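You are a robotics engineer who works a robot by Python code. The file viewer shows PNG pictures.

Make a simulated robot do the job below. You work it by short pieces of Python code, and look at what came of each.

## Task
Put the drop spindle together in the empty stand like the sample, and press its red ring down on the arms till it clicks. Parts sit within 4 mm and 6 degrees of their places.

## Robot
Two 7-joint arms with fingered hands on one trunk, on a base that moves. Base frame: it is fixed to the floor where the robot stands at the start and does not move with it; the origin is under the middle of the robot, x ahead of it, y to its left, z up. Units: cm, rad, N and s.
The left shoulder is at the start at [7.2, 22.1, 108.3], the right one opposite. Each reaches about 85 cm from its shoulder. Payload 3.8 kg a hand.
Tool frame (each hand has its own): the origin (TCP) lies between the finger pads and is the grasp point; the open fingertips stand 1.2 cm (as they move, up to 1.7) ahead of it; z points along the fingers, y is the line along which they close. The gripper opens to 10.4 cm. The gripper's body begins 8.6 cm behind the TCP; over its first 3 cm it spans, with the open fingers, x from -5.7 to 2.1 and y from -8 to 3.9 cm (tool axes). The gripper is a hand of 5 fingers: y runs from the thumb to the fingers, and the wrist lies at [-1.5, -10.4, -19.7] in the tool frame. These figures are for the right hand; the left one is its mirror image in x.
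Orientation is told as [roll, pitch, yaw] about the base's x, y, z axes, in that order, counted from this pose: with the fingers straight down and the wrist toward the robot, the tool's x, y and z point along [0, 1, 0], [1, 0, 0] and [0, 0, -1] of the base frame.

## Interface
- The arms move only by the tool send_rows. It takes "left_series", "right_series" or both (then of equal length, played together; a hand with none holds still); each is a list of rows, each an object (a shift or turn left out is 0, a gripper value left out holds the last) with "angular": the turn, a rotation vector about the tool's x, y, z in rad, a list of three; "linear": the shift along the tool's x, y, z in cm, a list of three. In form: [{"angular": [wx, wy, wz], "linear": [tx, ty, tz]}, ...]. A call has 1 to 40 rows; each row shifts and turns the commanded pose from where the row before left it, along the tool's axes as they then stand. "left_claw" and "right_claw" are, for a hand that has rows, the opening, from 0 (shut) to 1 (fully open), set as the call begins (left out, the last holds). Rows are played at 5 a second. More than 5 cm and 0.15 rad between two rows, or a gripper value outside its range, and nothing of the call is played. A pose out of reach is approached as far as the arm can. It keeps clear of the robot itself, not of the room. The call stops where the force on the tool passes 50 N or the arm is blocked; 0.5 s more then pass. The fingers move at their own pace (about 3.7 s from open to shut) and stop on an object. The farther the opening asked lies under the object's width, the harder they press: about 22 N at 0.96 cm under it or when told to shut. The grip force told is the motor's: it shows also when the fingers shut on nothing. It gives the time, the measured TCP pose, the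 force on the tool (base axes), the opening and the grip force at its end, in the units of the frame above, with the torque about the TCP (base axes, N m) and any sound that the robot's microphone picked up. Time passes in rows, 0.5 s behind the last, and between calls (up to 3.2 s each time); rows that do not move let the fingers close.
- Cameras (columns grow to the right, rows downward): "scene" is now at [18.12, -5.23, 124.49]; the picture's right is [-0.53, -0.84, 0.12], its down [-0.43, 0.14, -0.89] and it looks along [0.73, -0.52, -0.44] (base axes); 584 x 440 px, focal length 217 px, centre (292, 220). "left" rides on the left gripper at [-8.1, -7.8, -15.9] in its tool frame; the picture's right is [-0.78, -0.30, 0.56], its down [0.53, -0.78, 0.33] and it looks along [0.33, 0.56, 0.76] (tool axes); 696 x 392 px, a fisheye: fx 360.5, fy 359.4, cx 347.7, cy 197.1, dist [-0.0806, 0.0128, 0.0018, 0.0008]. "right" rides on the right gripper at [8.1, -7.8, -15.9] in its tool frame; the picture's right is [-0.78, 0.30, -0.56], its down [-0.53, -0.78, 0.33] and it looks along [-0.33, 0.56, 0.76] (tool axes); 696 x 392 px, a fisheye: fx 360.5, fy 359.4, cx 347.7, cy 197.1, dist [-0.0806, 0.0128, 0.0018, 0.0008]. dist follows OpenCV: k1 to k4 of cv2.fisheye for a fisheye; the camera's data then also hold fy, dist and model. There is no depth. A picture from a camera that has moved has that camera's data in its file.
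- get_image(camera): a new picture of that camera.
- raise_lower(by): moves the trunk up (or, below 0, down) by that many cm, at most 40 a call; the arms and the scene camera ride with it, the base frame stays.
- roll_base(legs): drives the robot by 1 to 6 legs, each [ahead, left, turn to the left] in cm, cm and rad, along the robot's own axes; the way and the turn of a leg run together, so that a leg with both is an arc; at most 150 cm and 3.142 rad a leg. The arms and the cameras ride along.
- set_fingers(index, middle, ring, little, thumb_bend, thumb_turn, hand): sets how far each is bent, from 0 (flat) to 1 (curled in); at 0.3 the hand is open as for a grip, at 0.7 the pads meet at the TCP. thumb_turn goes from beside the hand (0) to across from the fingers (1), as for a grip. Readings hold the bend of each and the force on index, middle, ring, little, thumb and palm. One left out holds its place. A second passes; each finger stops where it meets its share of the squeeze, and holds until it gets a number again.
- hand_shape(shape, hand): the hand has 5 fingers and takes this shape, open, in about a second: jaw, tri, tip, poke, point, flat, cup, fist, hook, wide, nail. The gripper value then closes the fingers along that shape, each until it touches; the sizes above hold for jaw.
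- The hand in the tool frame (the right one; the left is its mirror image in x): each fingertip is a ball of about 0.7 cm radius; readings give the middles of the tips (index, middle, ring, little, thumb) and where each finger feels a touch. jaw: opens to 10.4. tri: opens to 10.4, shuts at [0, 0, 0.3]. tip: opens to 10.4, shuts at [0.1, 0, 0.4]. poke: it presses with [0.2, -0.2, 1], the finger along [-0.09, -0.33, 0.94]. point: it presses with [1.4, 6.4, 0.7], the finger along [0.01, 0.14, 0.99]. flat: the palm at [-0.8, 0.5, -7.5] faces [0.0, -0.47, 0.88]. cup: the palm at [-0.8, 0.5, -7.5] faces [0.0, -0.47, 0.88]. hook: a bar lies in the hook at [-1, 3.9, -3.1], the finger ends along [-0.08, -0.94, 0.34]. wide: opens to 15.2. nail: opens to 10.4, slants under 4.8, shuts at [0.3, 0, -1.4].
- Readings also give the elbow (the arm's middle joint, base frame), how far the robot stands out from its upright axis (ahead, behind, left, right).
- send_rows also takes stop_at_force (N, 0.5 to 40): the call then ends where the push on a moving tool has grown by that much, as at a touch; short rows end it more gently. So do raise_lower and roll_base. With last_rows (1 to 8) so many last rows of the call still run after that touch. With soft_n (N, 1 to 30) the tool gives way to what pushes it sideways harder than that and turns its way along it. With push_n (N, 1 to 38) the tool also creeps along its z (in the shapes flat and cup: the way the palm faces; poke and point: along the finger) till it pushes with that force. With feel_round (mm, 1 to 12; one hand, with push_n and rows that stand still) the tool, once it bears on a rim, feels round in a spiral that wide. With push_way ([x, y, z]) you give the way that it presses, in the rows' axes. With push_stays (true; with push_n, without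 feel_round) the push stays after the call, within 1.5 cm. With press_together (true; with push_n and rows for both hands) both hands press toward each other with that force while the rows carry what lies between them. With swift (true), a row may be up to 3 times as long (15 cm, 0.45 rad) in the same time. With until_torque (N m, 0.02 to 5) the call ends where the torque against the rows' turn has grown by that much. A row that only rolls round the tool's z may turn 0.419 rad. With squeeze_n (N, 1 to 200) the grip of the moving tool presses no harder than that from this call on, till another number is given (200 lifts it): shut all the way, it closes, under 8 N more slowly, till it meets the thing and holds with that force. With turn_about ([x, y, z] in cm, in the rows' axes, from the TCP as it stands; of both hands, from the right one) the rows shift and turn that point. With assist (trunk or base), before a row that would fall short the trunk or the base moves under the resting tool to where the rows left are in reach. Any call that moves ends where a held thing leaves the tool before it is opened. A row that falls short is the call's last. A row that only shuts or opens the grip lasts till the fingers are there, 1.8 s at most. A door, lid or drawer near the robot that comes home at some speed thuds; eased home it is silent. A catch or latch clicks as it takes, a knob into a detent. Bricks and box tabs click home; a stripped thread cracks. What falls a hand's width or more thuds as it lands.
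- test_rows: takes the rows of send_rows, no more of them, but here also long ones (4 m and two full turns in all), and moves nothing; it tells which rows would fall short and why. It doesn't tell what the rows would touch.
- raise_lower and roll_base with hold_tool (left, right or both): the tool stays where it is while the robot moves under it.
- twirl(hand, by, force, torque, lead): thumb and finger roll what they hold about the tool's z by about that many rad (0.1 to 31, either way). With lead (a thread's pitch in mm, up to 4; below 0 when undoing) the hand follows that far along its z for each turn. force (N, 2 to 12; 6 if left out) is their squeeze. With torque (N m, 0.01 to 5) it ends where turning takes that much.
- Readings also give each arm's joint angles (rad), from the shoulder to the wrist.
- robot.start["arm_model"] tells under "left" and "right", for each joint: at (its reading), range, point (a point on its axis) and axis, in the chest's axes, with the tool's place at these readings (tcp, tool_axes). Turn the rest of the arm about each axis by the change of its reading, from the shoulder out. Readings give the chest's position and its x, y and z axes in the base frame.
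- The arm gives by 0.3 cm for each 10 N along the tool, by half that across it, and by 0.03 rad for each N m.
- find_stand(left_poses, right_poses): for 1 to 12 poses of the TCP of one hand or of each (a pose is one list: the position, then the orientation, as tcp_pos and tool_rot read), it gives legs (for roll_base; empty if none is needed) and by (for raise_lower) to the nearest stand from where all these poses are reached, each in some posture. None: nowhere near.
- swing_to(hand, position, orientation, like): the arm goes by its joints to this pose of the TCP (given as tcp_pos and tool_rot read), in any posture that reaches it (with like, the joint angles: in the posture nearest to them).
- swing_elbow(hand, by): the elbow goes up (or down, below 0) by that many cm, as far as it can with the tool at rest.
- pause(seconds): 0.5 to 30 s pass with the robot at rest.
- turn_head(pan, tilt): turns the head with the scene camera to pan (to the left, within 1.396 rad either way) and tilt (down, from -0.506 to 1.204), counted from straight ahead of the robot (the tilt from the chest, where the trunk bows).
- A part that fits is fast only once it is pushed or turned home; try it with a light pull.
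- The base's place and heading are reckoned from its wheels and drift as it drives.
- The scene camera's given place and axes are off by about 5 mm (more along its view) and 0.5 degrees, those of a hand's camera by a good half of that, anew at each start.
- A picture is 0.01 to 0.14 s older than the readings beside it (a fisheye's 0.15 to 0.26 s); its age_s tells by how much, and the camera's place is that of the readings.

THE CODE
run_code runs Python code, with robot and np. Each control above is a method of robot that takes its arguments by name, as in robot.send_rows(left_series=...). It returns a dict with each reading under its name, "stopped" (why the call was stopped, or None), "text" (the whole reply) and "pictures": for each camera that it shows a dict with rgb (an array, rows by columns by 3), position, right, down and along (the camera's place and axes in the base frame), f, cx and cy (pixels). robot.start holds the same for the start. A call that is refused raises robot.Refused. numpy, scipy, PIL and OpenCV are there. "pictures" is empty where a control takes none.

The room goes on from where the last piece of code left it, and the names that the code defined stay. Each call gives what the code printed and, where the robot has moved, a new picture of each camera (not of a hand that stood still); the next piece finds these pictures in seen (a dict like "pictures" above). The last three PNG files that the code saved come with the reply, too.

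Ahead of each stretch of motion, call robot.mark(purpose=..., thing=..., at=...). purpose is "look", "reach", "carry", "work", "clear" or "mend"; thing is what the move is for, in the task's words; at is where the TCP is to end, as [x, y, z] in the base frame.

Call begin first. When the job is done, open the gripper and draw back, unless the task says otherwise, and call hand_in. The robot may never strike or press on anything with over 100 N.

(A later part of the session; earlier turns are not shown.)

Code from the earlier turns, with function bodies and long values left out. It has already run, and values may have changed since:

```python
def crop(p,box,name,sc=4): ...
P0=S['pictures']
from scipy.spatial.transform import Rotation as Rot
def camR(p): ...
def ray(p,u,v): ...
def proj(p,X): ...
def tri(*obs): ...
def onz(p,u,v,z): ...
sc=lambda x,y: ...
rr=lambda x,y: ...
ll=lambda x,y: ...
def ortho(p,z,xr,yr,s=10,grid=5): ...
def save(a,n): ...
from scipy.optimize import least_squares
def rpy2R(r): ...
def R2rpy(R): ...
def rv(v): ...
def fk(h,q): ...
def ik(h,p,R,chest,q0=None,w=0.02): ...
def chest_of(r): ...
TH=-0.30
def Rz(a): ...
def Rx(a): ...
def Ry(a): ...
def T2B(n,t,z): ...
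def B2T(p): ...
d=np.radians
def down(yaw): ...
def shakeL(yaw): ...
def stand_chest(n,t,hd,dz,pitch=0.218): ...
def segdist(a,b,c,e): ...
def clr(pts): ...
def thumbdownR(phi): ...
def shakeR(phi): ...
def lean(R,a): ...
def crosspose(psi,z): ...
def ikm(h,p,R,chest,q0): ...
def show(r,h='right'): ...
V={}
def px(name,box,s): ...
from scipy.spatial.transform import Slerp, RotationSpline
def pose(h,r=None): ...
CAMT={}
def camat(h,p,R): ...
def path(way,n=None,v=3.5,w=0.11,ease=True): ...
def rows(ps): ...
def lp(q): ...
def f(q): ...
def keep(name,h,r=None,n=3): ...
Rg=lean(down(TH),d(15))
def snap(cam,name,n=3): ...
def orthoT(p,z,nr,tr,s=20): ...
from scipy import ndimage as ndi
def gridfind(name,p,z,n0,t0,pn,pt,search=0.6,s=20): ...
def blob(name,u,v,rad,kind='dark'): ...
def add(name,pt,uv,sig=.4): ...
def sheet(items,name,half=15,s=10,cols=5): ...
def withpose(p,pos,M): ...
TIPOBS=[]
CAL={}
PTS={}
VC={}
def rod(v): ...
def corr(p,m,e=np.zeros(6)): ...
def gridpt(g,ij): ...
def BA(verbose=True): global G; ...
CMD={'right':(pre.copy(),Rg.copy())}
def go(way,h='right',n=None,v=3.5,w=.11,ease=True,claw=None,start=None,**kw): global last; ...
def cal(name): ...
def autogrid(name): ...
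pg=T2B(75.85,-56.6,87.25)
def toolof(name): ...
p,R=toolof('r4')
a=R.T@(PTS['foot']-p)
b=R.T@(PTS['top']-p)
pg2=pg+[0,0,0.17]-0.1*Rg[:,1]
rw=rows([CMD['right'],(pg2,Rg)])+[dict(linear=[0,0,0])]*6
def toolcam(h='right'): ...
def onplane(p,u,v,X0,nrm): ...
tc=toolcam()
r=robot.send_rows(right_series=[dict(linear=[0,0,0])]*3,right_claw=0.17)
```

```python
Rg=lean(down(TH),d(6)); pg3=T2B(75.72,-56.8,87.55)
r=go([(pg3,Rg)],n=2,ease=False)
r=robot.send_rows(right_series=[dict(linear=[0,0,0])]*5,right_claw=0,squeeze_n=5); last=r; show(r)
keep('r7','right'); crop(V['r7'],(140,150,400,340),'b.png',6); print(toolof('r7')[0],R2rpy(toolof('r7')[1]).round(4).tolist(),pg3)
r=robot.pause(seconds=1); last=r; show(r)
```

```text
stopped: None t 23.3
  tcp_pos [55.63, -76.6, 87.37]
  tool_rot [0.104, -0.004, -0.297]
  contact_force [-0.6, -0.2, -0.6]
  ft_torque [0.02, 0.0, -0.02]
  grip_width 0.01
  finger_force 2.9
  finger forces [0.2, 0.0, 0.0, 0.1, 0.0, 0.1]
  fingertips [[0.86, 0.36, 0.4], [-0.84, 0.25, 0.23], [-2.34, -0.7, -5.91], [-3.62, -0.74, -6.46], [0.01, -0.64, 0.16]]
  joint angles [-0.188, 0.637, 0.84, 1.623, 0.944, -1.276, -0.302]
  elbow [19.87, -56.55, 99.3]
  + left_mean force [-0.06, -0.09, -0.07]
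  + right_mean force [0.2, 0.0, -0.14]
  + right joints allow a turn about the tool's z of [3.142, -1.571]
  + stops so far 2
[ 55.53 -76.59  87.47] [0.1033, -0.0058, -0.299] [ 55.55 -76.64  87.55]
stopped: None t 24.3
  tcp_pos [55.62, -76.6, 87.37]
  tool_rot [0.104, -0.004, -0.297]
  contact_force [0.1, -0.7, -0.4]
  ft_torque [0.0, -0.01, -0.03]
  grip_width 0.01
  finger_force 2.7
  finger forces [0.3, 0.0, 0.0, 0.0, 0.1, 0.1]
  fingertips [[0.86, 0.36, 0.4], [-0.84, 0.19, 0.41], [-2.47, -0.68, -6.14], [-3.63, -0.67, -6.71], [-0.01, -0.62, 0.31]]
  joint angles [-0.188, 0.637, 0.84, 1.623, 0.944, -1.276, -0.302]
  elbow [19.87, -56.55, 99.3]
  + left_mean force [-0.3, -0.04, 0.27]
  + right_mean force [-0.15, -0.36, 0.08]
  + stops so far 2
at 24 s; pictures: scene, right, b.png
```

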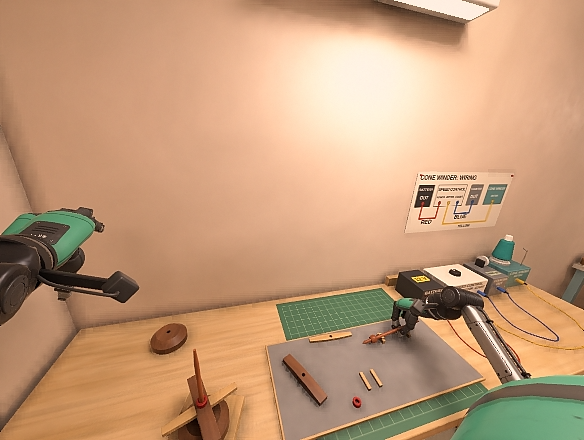

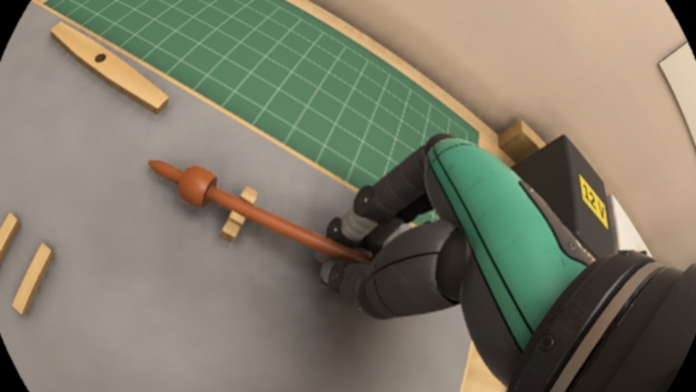

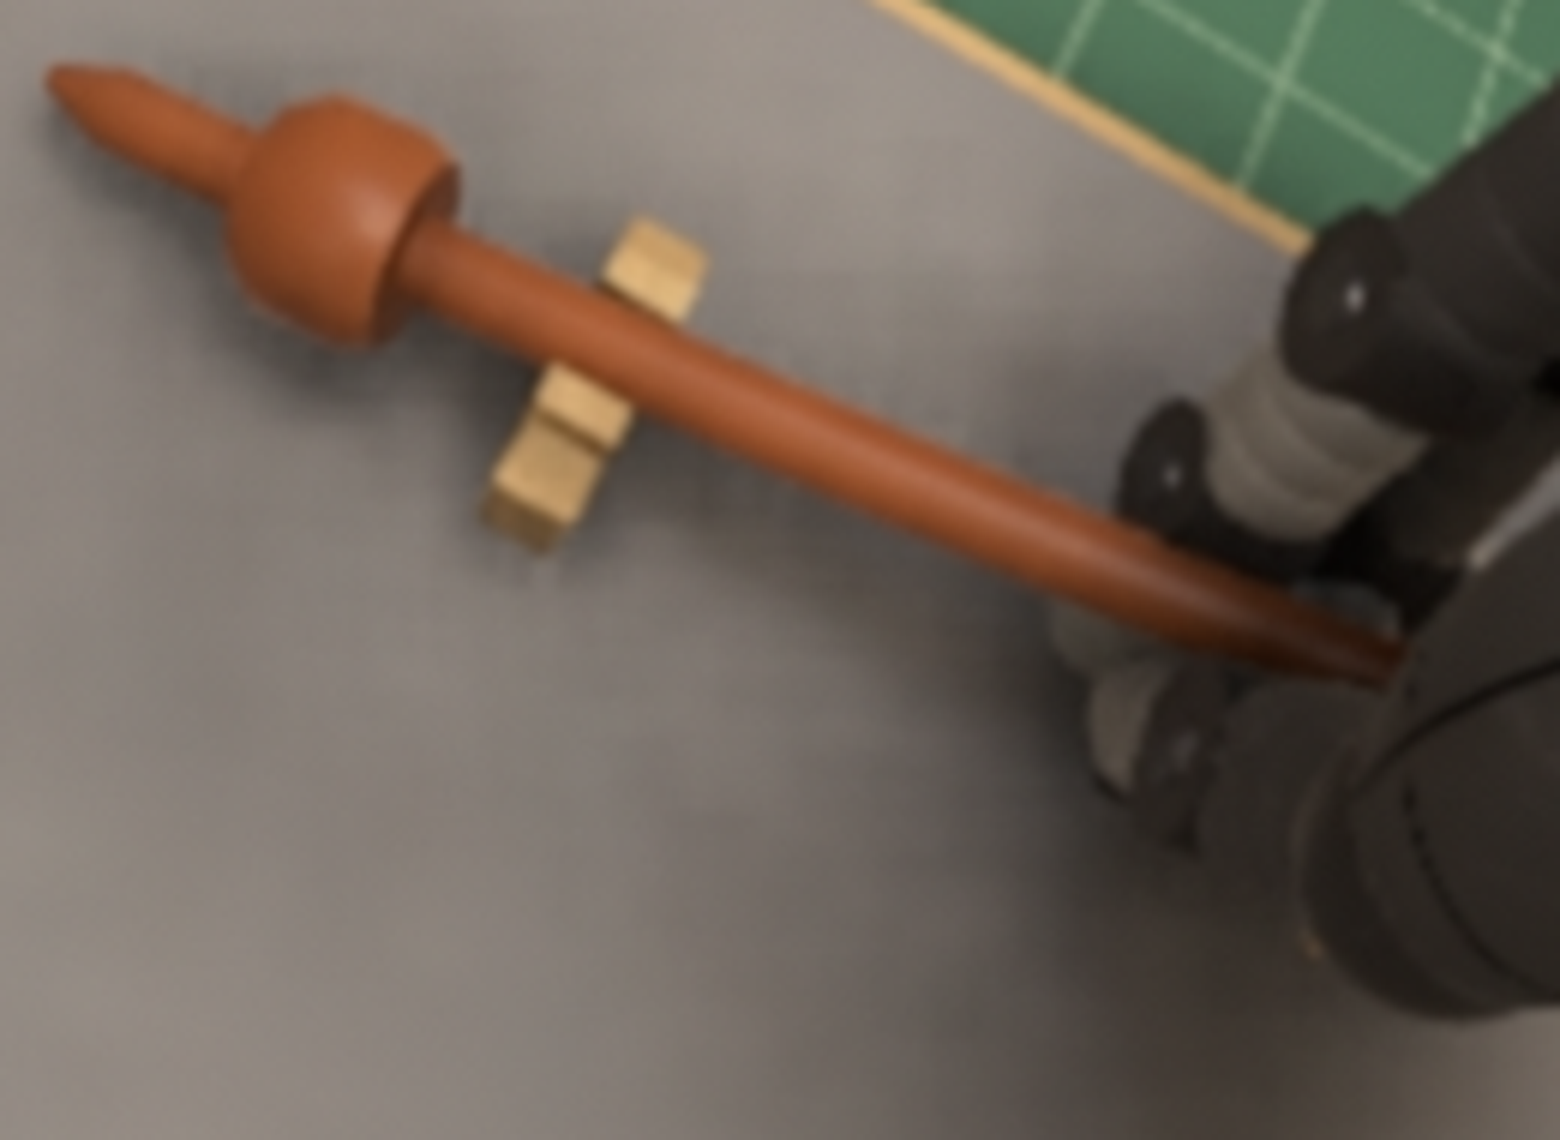

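```python
c4=VC['r4']; a4=lambda x,y:(c4,50+x/10-.5,50+y/10-.5); b4=lambda x,y:(c4,140+x/6-.5,150+y/6-.5)
def vert(X,c,u,v):
    s=least_squares(lambda z:proj(c,[X[0],X[1],z[0]])[0]-[u,v],[X[2]]); return round(s.x[0],2),s.fun
X=onz(*a4(1120,832),86.3); print(X,vert(X,*a4(1127,884)))
cs=[onz(*a4(*p),86.3) for p in [(90,198),(187,110),(1228,710),(1120,832),(345,400),(700,622)]]; print(B2T(np.array(cs)))
X=onz(*b4(583,618),85.7); print('rest',B2T(X),vert(X,*b4(592,587)))
for k in('r6','r7'): print(autogrid(k)); 
add('r6','thinhole',blob('r6',104.3,89.3,8),.3); add('r7','thinhole',blob('r7',99.5,57.5,8),.3)
BA()
keep('s7','scene')
sheet([('r7',(147.5,162.3)),('s7',(362,343)),('s7',(416,324))],'a.png',half=20,cols=3)
crop(V['r7'],(300,170,440,330),'b.png',8)
g=np.clip((V['r7']['rgb']/255.)**.5*255,0,255).astype(np.uint8); crop(g,(300,170,440,330),'b.png',8)
```

```text
[ 62.54 -64.39  86.3 ] (np.float64(85.74), array([-0.06,  0.01]))
[[ 79.56 -30.02  86.3 ]
 [ 80.76 -30.07  86.3 ]
 [ 79.98 -43.09  86.3 ]
 [ 78.77 -43.04  86.3 ]
 [ 79.   -34.55  86.3 ]
 [ 78.73 -39.05  86.3 ]]
rest [ 74.31 -51.12  85.7 ] (np.float64(86.57), array([-0.65, -0.11]))
76
56
r1 89 rms 0.18 max 0.56 [ 0.17 -0.23 -0.21] [-0.29  0.7  -1.64]
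r2 89 rms 0.16 max 0.41 [-0.06  0.1   0.11] [-0.56 -1.02 -1.3 ]
r3 79 rms 0.12 max 0.41 [-0.01  0.02  0.13] [-1.85 -1.23  1.07]
l1 26 rms 0.18 max 0.37 [ 0.16 -0.07 -0.23] [ 0.65 -2.55 -1.57]
s1 107 rms 0.19 max 1.4 [-0.03 -0.01 -0.01] [-0.31  0.32 -1.47]
l2 2 rms 0.21 max 0.36 [-0.02 -0.01  0.  ] [-0.83  0.8  -0.17]
l3 1 rms 0.1 max 0.14 [0.01 0.03 0.01] [ 0.81 -0.56  0.7 ]
r4 76 rms 0.1 max 0.3 [-0.05 -0.01  0.02] [ 2.61  0.35 -0.72]
r6 77 rms 0.1 max 0.26 [ 0.02  0.02 -0.04] [ 0.64  0.47 -0.18]
r7 57 rms 0.12 max 0.35 [ 0.02 -0.02 -0.03] [-0.85  0.08  0.11]
right [ 0.16  0.09 -0.17] [ 0.33 -1.64  1.42] sd [0.04 0.04 0.15]
left [0.02 0.26 0.67] [-1.43 -1.3   2.7 ] sd [0.19 0.2  0.22]
scene [ 0.31  0.24 -0.15] [-0.65  6.4   0.27] sd [0.26 0.26 0.24]
grid [84.5874, -53.103, 84.8069, -0.3022, 2.4247, 2.5402] [0.17 0.1  0.15]
foot [ 59.25 -65.03  87.24] [ 75.82 -44.61  87.24] [0.1  0.07 0.17]
gc [ 86.77 -51.96  84.71] [ 98.25 -24.    84.71] [0.19 0.12 0.17]
ring [ 49.52 -51.71  86.4 ] [ 62.59 -34.77  86.4 ] [0.11 0.09 0.18]
stand [ 88.77 -19.02  87.96] [90.43  8.06 87.96] [0.25 0.17 0.19]
thickhole [ 59.81 -44.59  87.36] [ 70.32 -24.93  87.36] [0.14 0.1  0.17]
thinhole [ 65.38 -58.5   86.37] [ 79.75 -36.57  86.37] [0.12 0.07 0.15]
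top [ 53.5  -83.49  87.15] [ 75.78 -63.95  87.15] [0.1  0.2  0.34]
at 24 s; pictures: a.png, b.png
```

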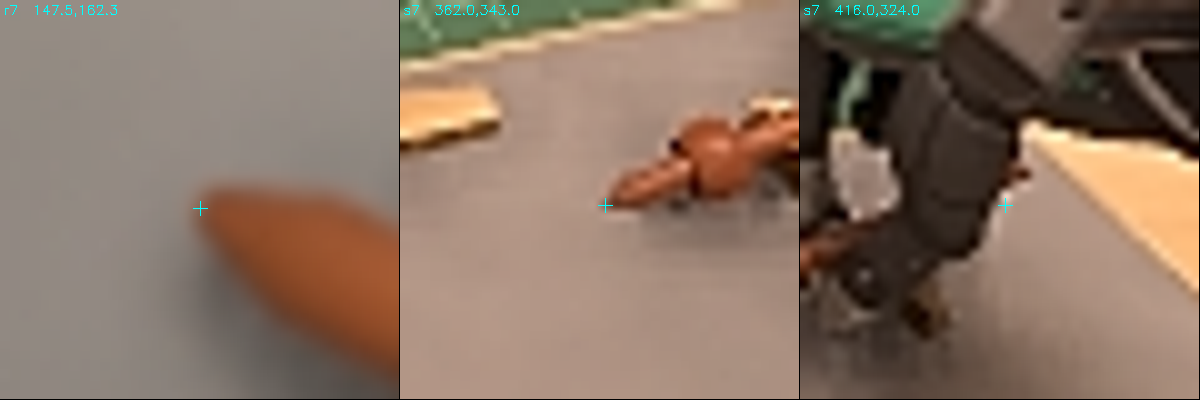

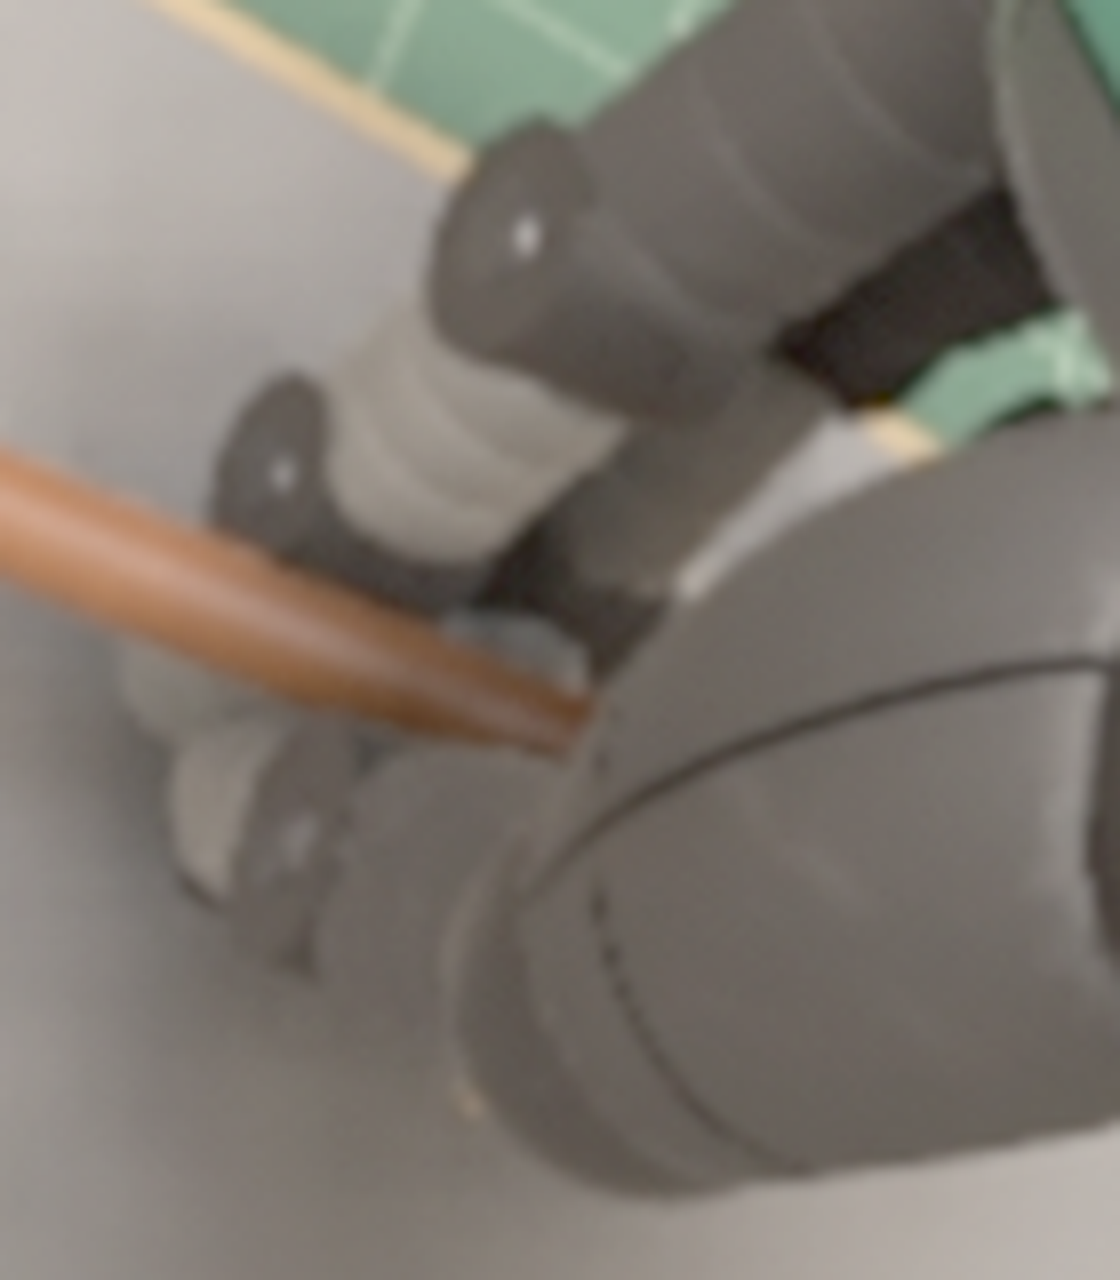

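```python
robot.mark(purpose='mend',thing='shaft of the drop spindle',at=[55.3,-77.4,90.3])
r=robot.send_rows(right_series=[dict(linear=[0,0,0])]*3,right_claw=0.2); last=r
Rg=down(-0.3022); pu=T2B(75.78,-57.6,90.3)
r=go([(pu,Rg)],n=3,ease=False)
r=robot.hand_shape(shape='nail',hand='right'); last=r; print(r['right_grip_width'],r['right_fingertips'])
r=go([(pu-[0,0,1.5],Rg)],n=12,claw=0.2); show(r)
keep('r8','right'); crop(V['r8'],(120,110,440,360),'b.png',5); print(toolof('r8')[0],R2rpy(toolof('r8')[1]).round(4).tolist(),CMD['right'][0])
```

```text
9.11 [[0.13, 5.75, 0.2], [-0.92, -0.24, -4.36], [-2.55, -0.64, -5.55], [-3.59, -0.87, -6.24], [-0.04, -5.8, 0.2]]
stopped: None t 32.1
  tcp_pos [55.46, -77.43, 88.63]
  tool_rot [0.008, -0.003, -0.297]
  contact_force [0.2, 0.8, -1.0]
  ft_torque [0.0, -0.03, 0.01]
  grip_width 2.05
  finger_force 0.0
  finger forces [0.1, 0.1, 0.0, 0.0, 0.0, 0.0]
  fingertips [[0.29, 1.72, -1.4], [-0.88, -0.33, -4.7], [-2.55, -0.64, -5.55], [-3.59, -0.87, -6.24], [0.23, -1.82, -1.51]]
  joint angles [-0.213, 0.656, 0.834, 1.679, 0.876, -1.274, -0.276]
  elbow [19.13, -56.96, 99.97]
  + right joints allow a turn about the tool's z of [3.491, -1.92]
  + stops so far 2
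[ 55.46 -77.42  88.82] [0.0075, -0.0058, -0.2976] [ 55.37 -77.42  88.8 ]
at 32 s; pictures: scene, right, b.png
```

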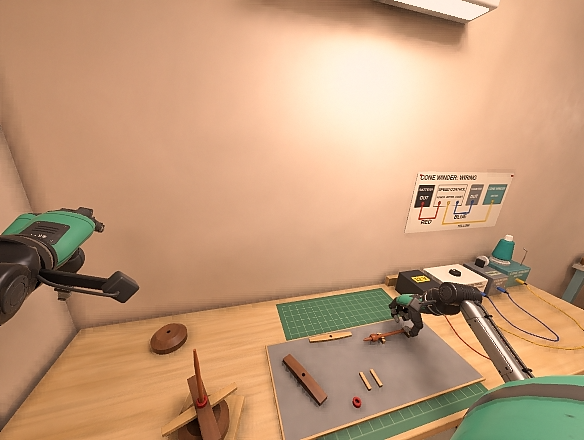

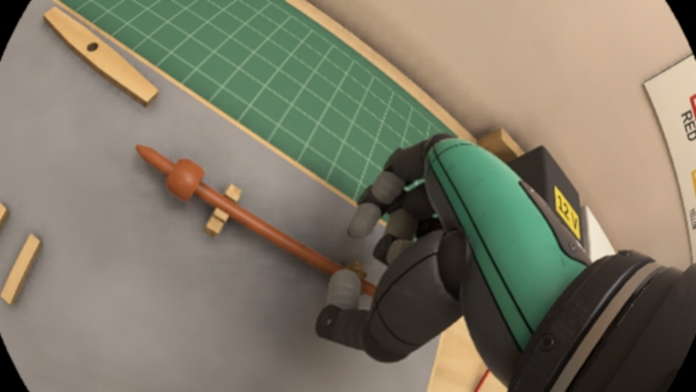

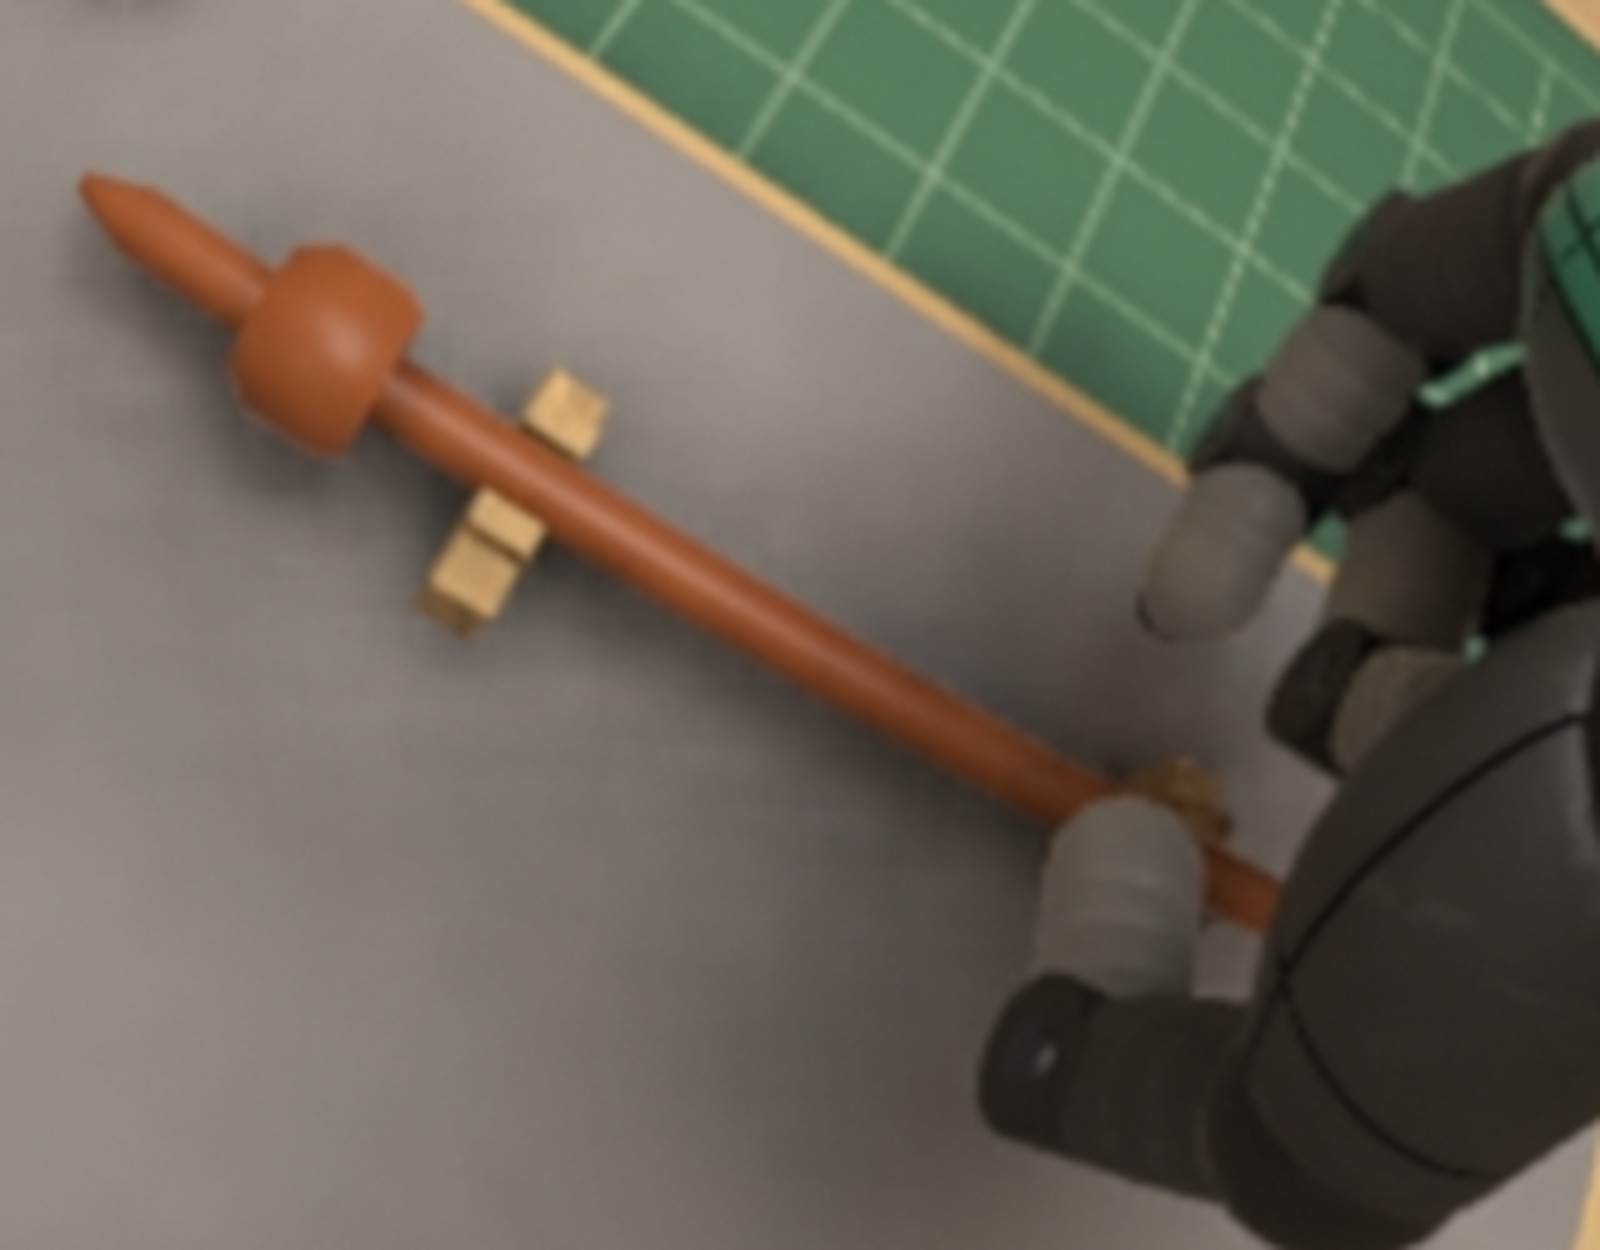

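```python
tc=toolcam()
for nm,(x,y),xx in(('DIP',(1238,420),1.0),('thIP',(1045,1057),1.1),('nail',(1143,612),.62)):
    print(nm,onplane(tc,120+x/5-.5,110+y/5-.5,[xx,0,0],np.array([1.,0,0])))
c8=cal('r8'); print([B2T(onz(c8,120+x/5-.5,110+y/5-.5,87.2)) for x,y in [(82,180),(700,588),(1000,758)]])
pg=T2B(75.78,-58.1,86.1)
robot.mark(purpose='reach',thing='shaft of the drop spindle',at=[float(x) for x in pg])
r=go([(pg+[0,0,1.4],Rg),(pg,Rg)],n=4,ease=False); print(r['right_finger forces'],r['stopped'])
r=robot.send_rows(right_series=[dict(linear=[0,0,0])]*5,right_claw=0,squeeze_n=6); last=r; show(r)
keep('r9','right'); crop(V['r9'],(120,110,440,360),'b.png',5); print(toolof('r9')[0],R2rpy(toolof('r9')[1]).round(4).tolist(),CMD['right'][0])
```

```text
DIP [ 1.    3.02 -2.3 ]
thIP [ 1.1  -4.27 -3.06]
nail [ 0.62  1.24 -0.92]
[array([ 75.76, -44.68,  87.2 ]), array([ 75.84, -53.07,  87.2 ]), array([ 75.94, -57.09,  87.2 ])]
[0.0, 0.0, 0.1, 0.0, 0.1, 0.1] None
stopped: None t 35.2
  tcp_pos [55.36, -77.93, 85.9]
  tool_rot [0.0, -0.01, -0.299]
  contact_force [-0.4, 0.1, 0.1]
  ft_torque [0.0, 0.0, 0.01]
  grip_width 0.37
  finger_force 5.9
  finger forces [4.5, 0.1, 0.0, 0.0, 4.4, 0.1]
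  fingertips [[0.37, 0.73, -1.33], [-0.81, -0.37, -5.55], [-2.38, -0.66, -6.3], [-3.64, -0.75, -6.78], [0.27, -1.15, -1.63]]
  joint angles [-0.211, 0.632, 0.808, 1.627, 0.862, -1.206, -0.319]
  elbow [19.16, -56.4, 99.33]
  + left_mean force [0.06, 0.15, -0.11]
  + right_mean force [0.12, -0.02, 0.02]
  + right_touch [[0.46, 0.19, -1.47], None, None, None, [0.27, -0.63, -1.56]]
  + right joints allow a turn about the tool's z of [3.142, -1.745]
  + stops so far 2
[ 55.31 -78.04  85.99] [-0.0031, -0.0094, -0.299] [ 55.23 -77.9   86.1 ]
at 35 s; pictures: scene, right, b.png
```

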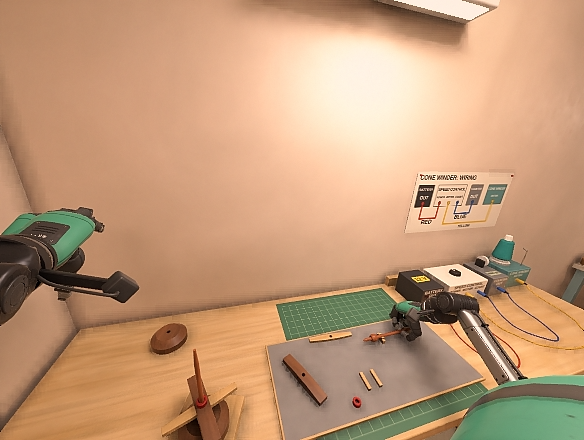

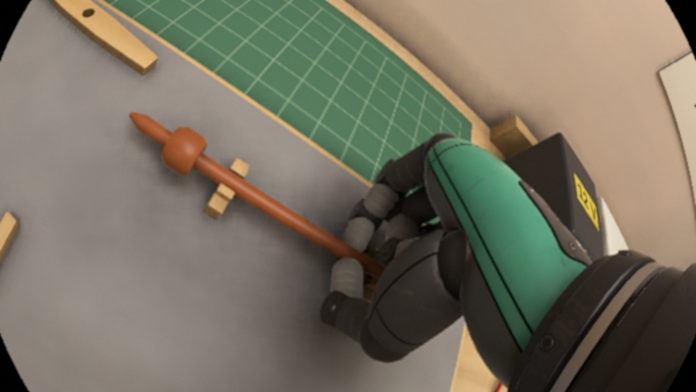

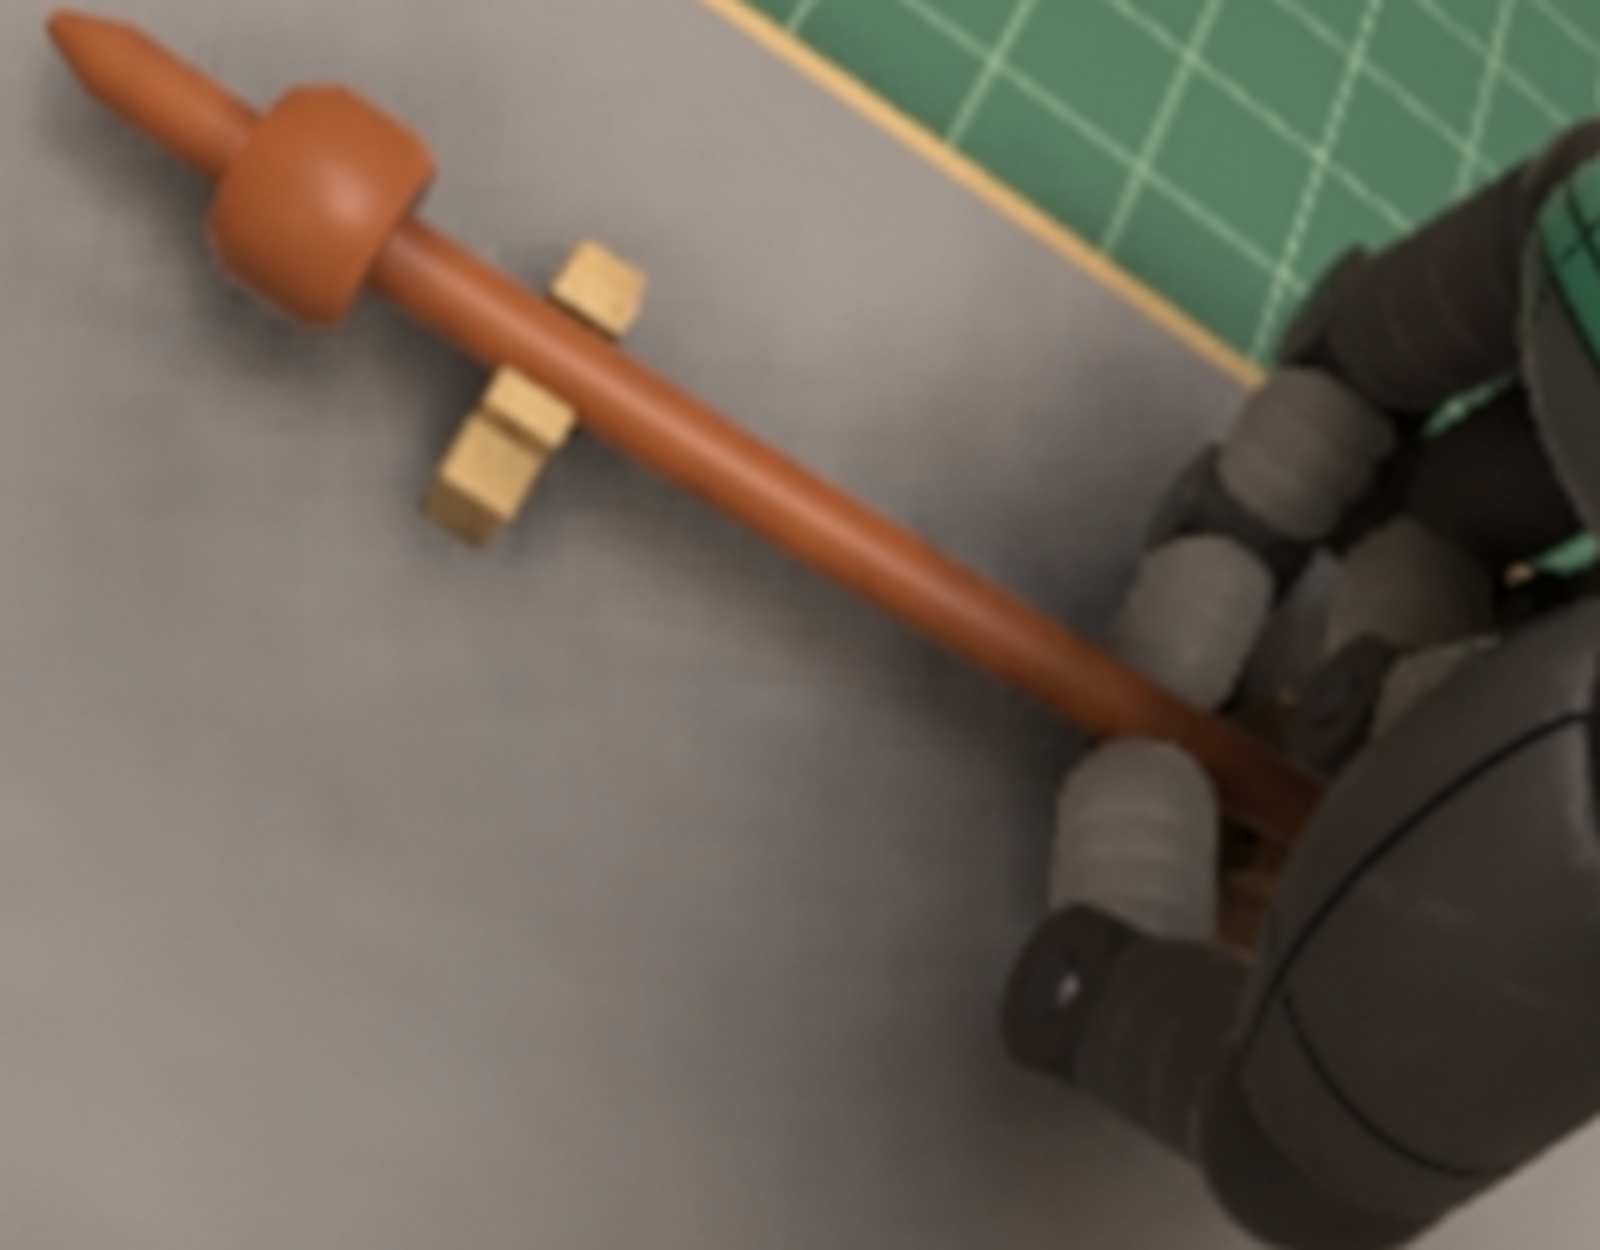

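```python
def shaftline(name,pa,pb,hw=12,n=14):
    im=V[name]['rgb'].astype(float); s=(im[...,0]-im[...,1])/(im[...,0]+im[...,1]+8)
    pa,pb=np.array(pa,float),np.array(pb,float); t=(pb-pa)/np.linalg.norm(pb-pa); nn=np.array([-t[1],t[0]]); out=[]
    for k in np.linspace(0,1,n):
        c_=pa+(pb-pa)*k; o=np.arange(-hw,hw+.01,.25); P_=c_+o[:,None]*nn; v=ndi.map_coordinates(s,[P_[:,1],P_[:,0]],order=1)
        w=np.clip((v-.19)/.08,0,1)
        if w.sum()>0: out.append(np.r_[c_+nn*(w@o)/w.sum(),w.sum()*.25])
    return np.array(out)
A=shaftline('r9',(250,195),(340,249),n=4)
r=robot.pause(seconds=2); last=r; show(r)
keep('r10','right'); print(A,shaftline('r10',(250,195),(340,249),n=4)-A)
HS=PTS['stand'].copy()
for phi in(25,35,45,55):
    Rt=thumbdownR(TH+d(phi)); off=np.array([.3,-.2,-1.5])
    way=[CMD['right'],(pg+[0,0,8],Rg),(T2B(84,-14,108),Rt),(HS+[0,0,16]-Rt@off,Rt),(HS+[0,0,10.8]-Rt@off,Rt)]
    ps=path(way,n=38); print(phi,robot.test_rows(right_series=rows(ps))['text'][:400])
```

```text
stopped: None t 37.2
  tcp_pos [55.36, -77.93, 85.9]
  tool_rot [0.0, -0.01, -0.299]
  contact_force [0.1, -0.4, 0.1]
  ft_torque [0.02, -0.01, 0.01]
  grip_width 0.37
  finger_force 6.2
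  finger forces [4.5, 0.0, 0.1, 0.0, 4.4, 0.0]
  fingertips [[0.37, 0.73, -1.33], [-0.71, -0.25, -5.81], [-2.53, -0.52, -6.54], [-3.7, -0.66, -7.18], [0.27, -1.15, -1.63]]
  joint angles [-0.211, 0.632, 0.808, 1.627, 0.862, -1.206, -0.319]
  elbow [19.16, -56.4, 99.33]
  + left_mean force [0.15, -0.04, 0.09]
  + right_mean force [0.08, 0.01, -0.02]
  + right_touch [[0.43, 0.15, -1.46], None, None, None, [0.24, -0.57, -1.61]]
  + stops so far 2
[[250.24 194.59  11.68]
 [279.99 213.01  11.97]
 [309.94 231.1   12.15]
 [340.06 248.9   14.34]] [[-0.05  0.08 -0.09]
 [-0.02  0.04  0.12]
 [-0.01  0.01  0.11]
 [-0.01  0.02  0.18]]
25 every row is in reach
right fingertips at the last pose, as now bent (base frame): [[88.6, -18.0, 98.7], [84.4, -19.6, 99.9], [83.6, -19.9, 101.6], [83.1, -20.1, 102.8], [88.7, -19.9, 98.8]]
35 every row is in reach
right fingertips at the last pose, as now bent (base frame): [[88.4, -18.0, 98.7], [84.6, -20.3, 99.9], [83.9, -20.8, 101.6], [83.4, -21.0, 102.8], [88.8, -19.9, 98.8]]
45 right hand would fall short: row 38 (row 38: joint 7 at its end (1 is at the shoulder); short by 1.2 cm and 0.0 rad; another posture of the arm reaches the last pose; with assist the robot looks for a place from which the rows are in reach)
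right fingertips at the last pose, as now bent (base frame): [[88.3, -18.1, 98.7], [84.9, -21.0, 99.9], [84.3, -21.6, 101.6], [83.9, -21.9, 102.8], [89.1, -19.
55 right hand would fall short: row 36, 37, 38 (row 36: joint 7 at its end (1 is at the shoulder); short by 0.9 cm and 0.0 rad; another posture of the arm reaches the last pose; with assist the robot looks for a place from which the rows are in reach)
right fingertips at the last pose, as now bent (base frame): [[88.2, -18.2, 98.8], [85.3, -21.7, 99.9], [84.8, -22.3, 101.6], [84.5, -22.7, 102.8], [89
at 37 s; pictures: scene
```

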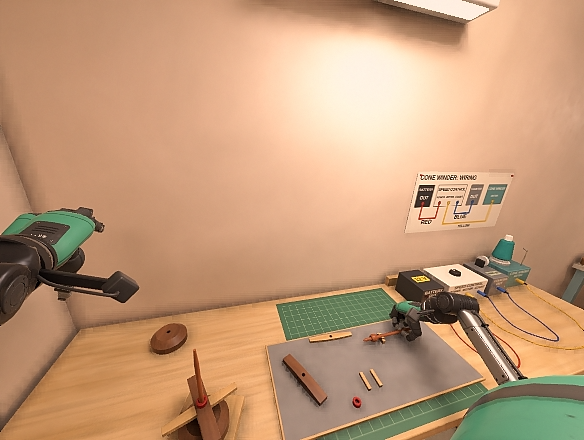

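```python
robot.mark(purpose='carry',thing='shaft of the drop spindle',at=[float(x) for x in HS+[1.4,.6,11.1]])
r=go([(pg+[0,0,3.5],Rg)],n=6); show(r)
keep('r11','right'); keep('s11','scene'); crop(V['r11'],(120,110,440,360),'b.png',4); crop(V['s11'],(340,280,460,360),'a.png',8)
```

```text
stopped: None t 38.7
  tcp_pos [55.36, -77.95, 89.45]
  tool_rot [-0.002, -0.01, -0.299]
  contact_force [1.1, -0.9, -0.2]
  ft_torque [-0.02, -0.02, 0.03]
  grip_width 0.37
  finger_force 5.5
  finger forces [4.4, 0.0, 0.1, 0.1, 4.3, 0.0]
  fingertips [[0.37, 0.73, -1.33], [-0.71, -0.25, -5.81], [-2.53, -0.52, -6.54], [-3.7, -0.66, -7.18], [0.27, -1.15, -1.63]]
  joint angles [-0.213, 0.668, 0.846, 1.677, 0.878, -1.281, -0.281]
  elbow [19.42, -57.13, 100.4]
  + right_touch [[0.35, 0.28, -1.47], None, None, None, [0.3, -0.62, -1.65]]
  + right joints allow a turn about the tool's z of [3.316, -1.92]
  + stops so far 2
at 39 s; pictures: scene, right, b.png, a.png
```

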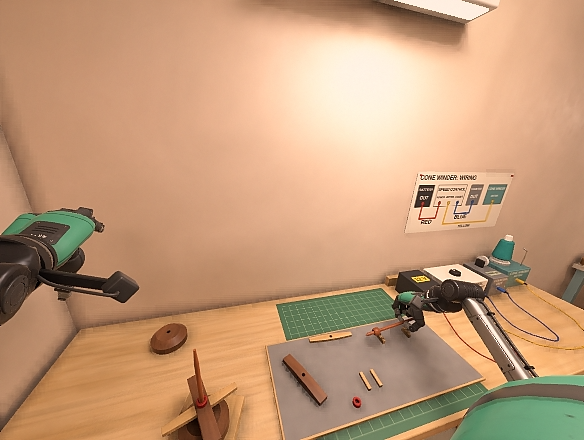

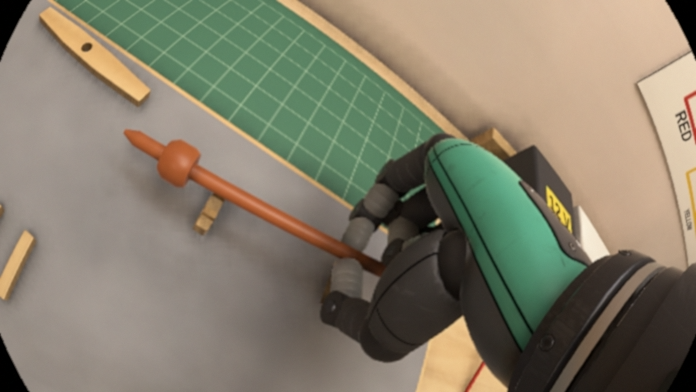

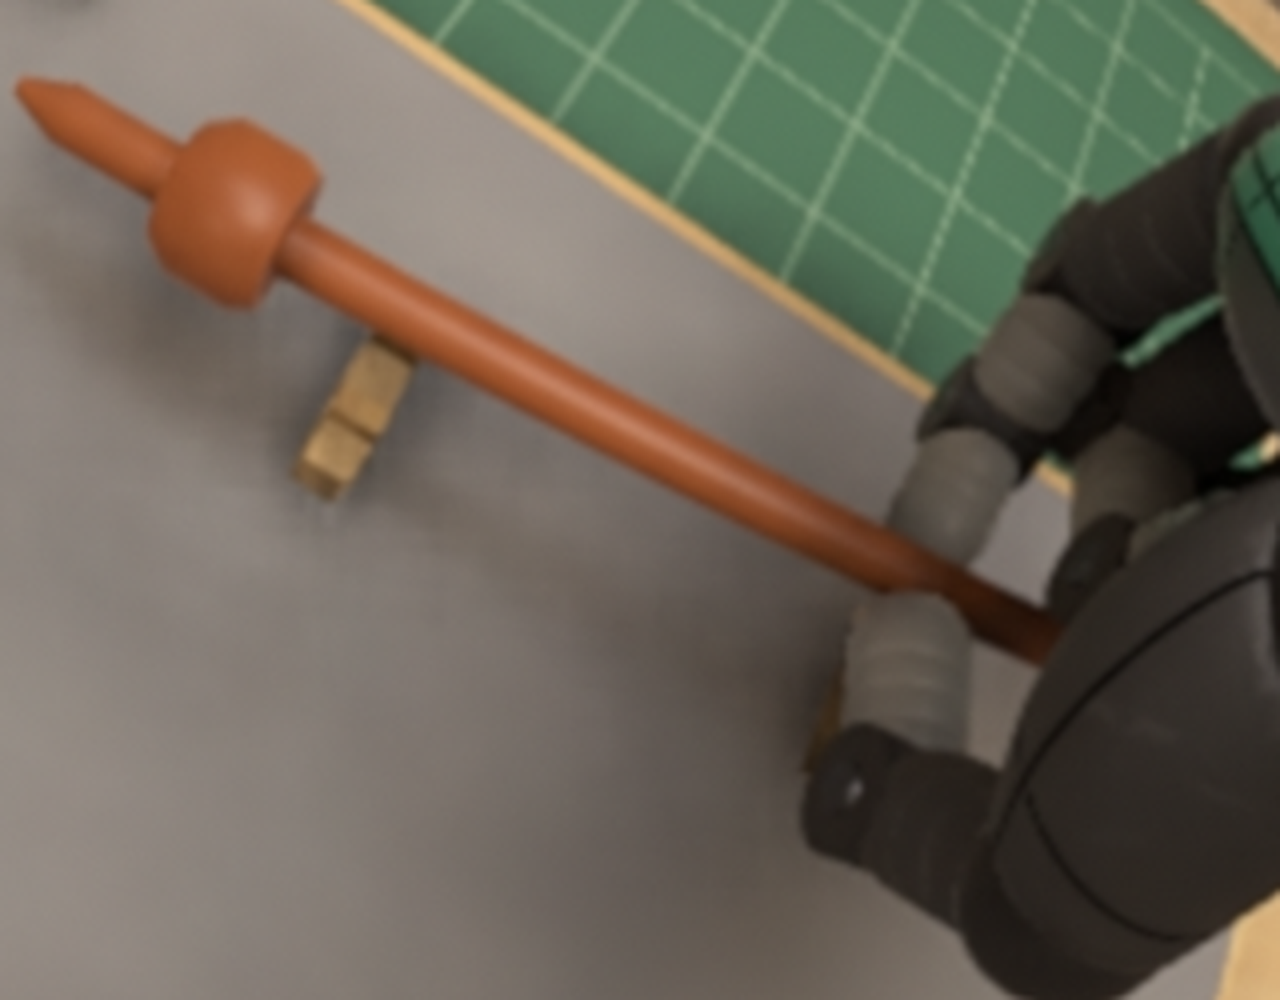

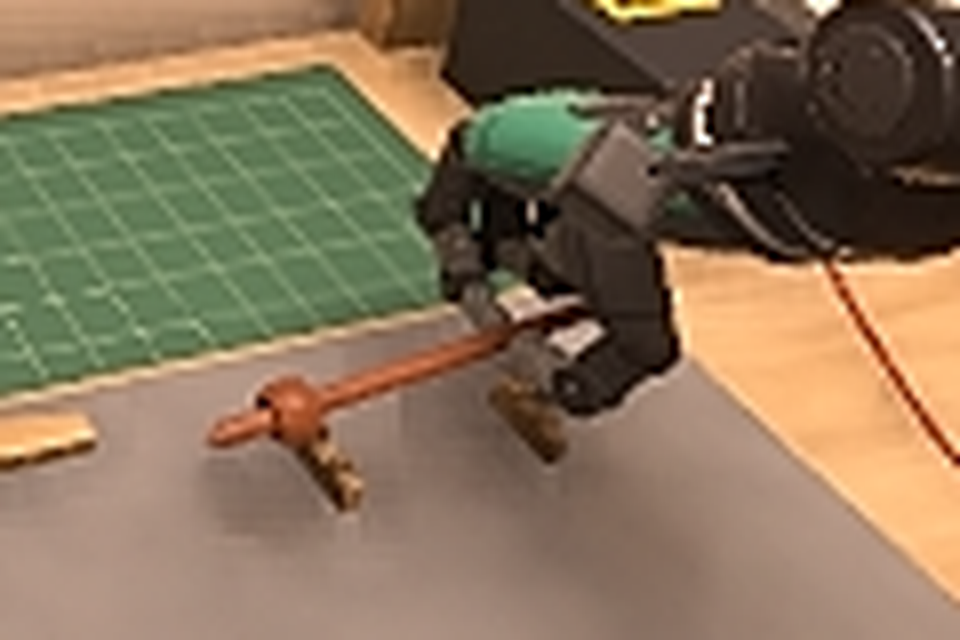

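```python
PIV=np.array([.33,-.2,-1.53])
X,e=tri((cal('r11'),120+18/4-.5,110+85/4-.5),(cal('s11'),340+208/8-.5,280+441/8-.5)); p,R=toolof('r11'); ft=R.T@(X-p)-PIV; print(X,e,ft,np.linalg.norm(ft),np.degrees(np.arctan2(ft[2],ft[0])))
Rt=thumbdownR(TH+d(42))@Ry(d(8)); print(Rt@ft/np.linalg.norm(ft))
Rt=thumbdownR(TH+d(42))@Ry(np.arctan2(ft[2],ft[0]))
pv=T2B(86,-12,107)
Rm=Slerp([0,1],Rot.from_matrix([Rg,Rt]))(.2).as_matrix()
way=[(T2B(77,-52,99),Rm),(pv,Rt)]
ps=path([CMD['right']]+way,v=3,w=.1); print(len(ps),robot.test_rows(right_series=rows(ps))['text'][:200])
c=chest_of(last); q=np.array(last['right_joint angles'])
for i,(p,R) in enumerate(ps):
    q,e,pts=ik('right',p,R,c,q)
    if i%3==0 or i==len(ps)-1: print(round(e,2),q,'elb',B2T(pts[3]),'wr',B2T(pts[5]),'foot',B2T(p+R@(PIV+ft)),'cam',B2T(p+R@CAMT['right'][0]),clr(pts))
```

```text
[ 58.77 -64.99  89.52] [0.08, 0.08] [13.12 -0.44  1.56] 13.217975456058705 6.797922507507422
[-0.   -0.04 -1.  ]
29 every row is in reach
right fingertips at the last pose, as now bent (base frame): [[76.9, -36.8, 106.8], [73.4, -39.5, 108.5], [73.0, -39.9, 110.3], [72.7, -40.1, 111.5], [77.5, -38.6, 106.9]]
0.0 [-0.21  0.68  0.85  1.68  0.88 -1.3  -0.27] elb [ 35.49 -49.   100.23] wr [ 65.32 -59.57 109.32] foot [ 75.17 -44.65  89.57] cam [ 68.  -50.  105.5] 42.6
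0.0 [-0.23  0.64  0.91  1.82  0.95 -1.3  -0.39] elb [ 34.65 -48.59  99.79] wr [ 63.6  -57.98 112.37] foot [ 73.76 -42.74  93.02] cam [ 65.41 -48.31 108.29] 42.6
0.0 [-0.24  0.6   0.96  1.96  1.06 -1.25 -0.58] elb [ 33.97 -47.8   99.06] wr [ 61.73 -55.77 114.87] foot [ 72.18 -39.96  96.15] cam [ 62.34 -46.22 110.22] 42.6
0.0 [-0.22  0.53  0.94  2.04  1.18 -1.18 -0.84] elb [ 33.4  -46.17  97.75] wr [ 60.87 -53.59 114.33] foot [ 71.35 -37.11  96.22] cam [ 60.45 -44.44 108.91] 42.6
0.0 [-0.19  0.47  0.89  2.08  1.31 -1.12 -1.12] elb [ 33.58 -44.7   96.72] wr [ 61.12 -51.47 113.47] foot [ 71.4  -34.3   95.88] cam [ 59.94 -42.98 107.17] 42.6
0.0 [-0.14  0.44  0.8   2.08  1.44 -1.1  -1.41] elb [ 34.67 -43.41  95.95] wr [ 62.55 -49.16 112.5 ] foot [ 72.39 -31.32  95.33] cam [ 60.94 -41.53 105.26] 42.6
0.0 [-0.05  0.43  0.69  2.05  1.55 -1.11 -1.71] elb [ 36.74 -42.29  95.48] wr [ 65.15 -46.4  111.61] foot [ 74.35 -27.98  94.71] cam [ 63.47 -39.76 103.47] 42.5
0.0 [ 0.06  0.44  0.53  1.97  1.64 -1.15 -1.99] elb [ 39.77 -41.29  95.52] wr [ 68.81 -42.92 110.97] foot [ 77.24 -24.05  94.16] cam [ 67.43 -37.31 102.04] 39.3
0.0 [ 0.23  0.44  0.36  1.85  1.67 -1.23 -2.25] elb [ 43.9  -39.35  95.96] wr [ 73.34 -38.46 110.69] foot [ 80.92 -19.32  93.78] cam [ 72.61 -33.84 101.13] 35.4
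0.0 [ 0.42  0.38  0.22  1.68  1.64 -1.34 -2.48] elb [ 48.22 -35.98  96.89] wr [ 77.97 -33.43 110.79] foot [ 84.77 -14.21  93.65] cam [ 78.07 -29.6  100.86] 31.1
0.0 [ 0.44  0.37  0.2   1.66  1.63 -1.35 -2.51] elb [ 48.76 -35.59  97.1 ] wr [ 78.56 -32.74 110.82] foot [ 85.27 -13.52  93.64] cam [ 78.78 -29.   100.86] 30.6
at 39 s; pictures: scene
```

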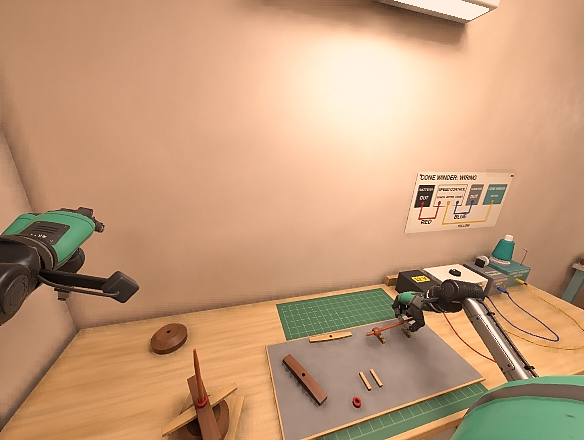

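```python
r=go([(T2B(77,-52,99),Rm),(T2B(88,-7,106.5),Rt)],v=3,w=.1); show(r); print(B2T(r['right_elbow']))
keep('r12','right'); keep('s12','scene'); keep('l12','left'); save(V['l12']['rgb'],'a.png')
```

```text
stopped: None t 44.9
  tcp_pos [81.88, -32.52, 106.52]
  tool_rot [-1.463, 0.003, 2.005]
  contact_force [-0.1, 0.4, 0.4]
  ft_torque [-0.01, 0.0, 0.0]
  grip_width 0.37
  finger_force 5.4
  finger forces [4.4, 0.0, 0.1, 0.0, 4.3, 0.0]
  fingertips [[0.37, 0.73, -1.33], [-0.71, -0.25, -5.81], [-2.53, -0.52, -6.54], [-3.7, -0.66, -7.18], [0.27, -1.15, -1.63]]
  joint angles [0.524, 0.403, 0.007, 1.567, 1.667, -1.185, -2.552]
  elbow [37.99, -48.88, 98.29]
  + right_touch [[0.39, 0.23, -1.53], None, None, None, [0.32, -0.54, -1.59]]
  + right joints allow a turn about the tool's z of [3.665, -4.014]
  + stops so far 2
[ 50.74 -35.47  98.29]
at 45 s; pictures: scene, right, a.png
```

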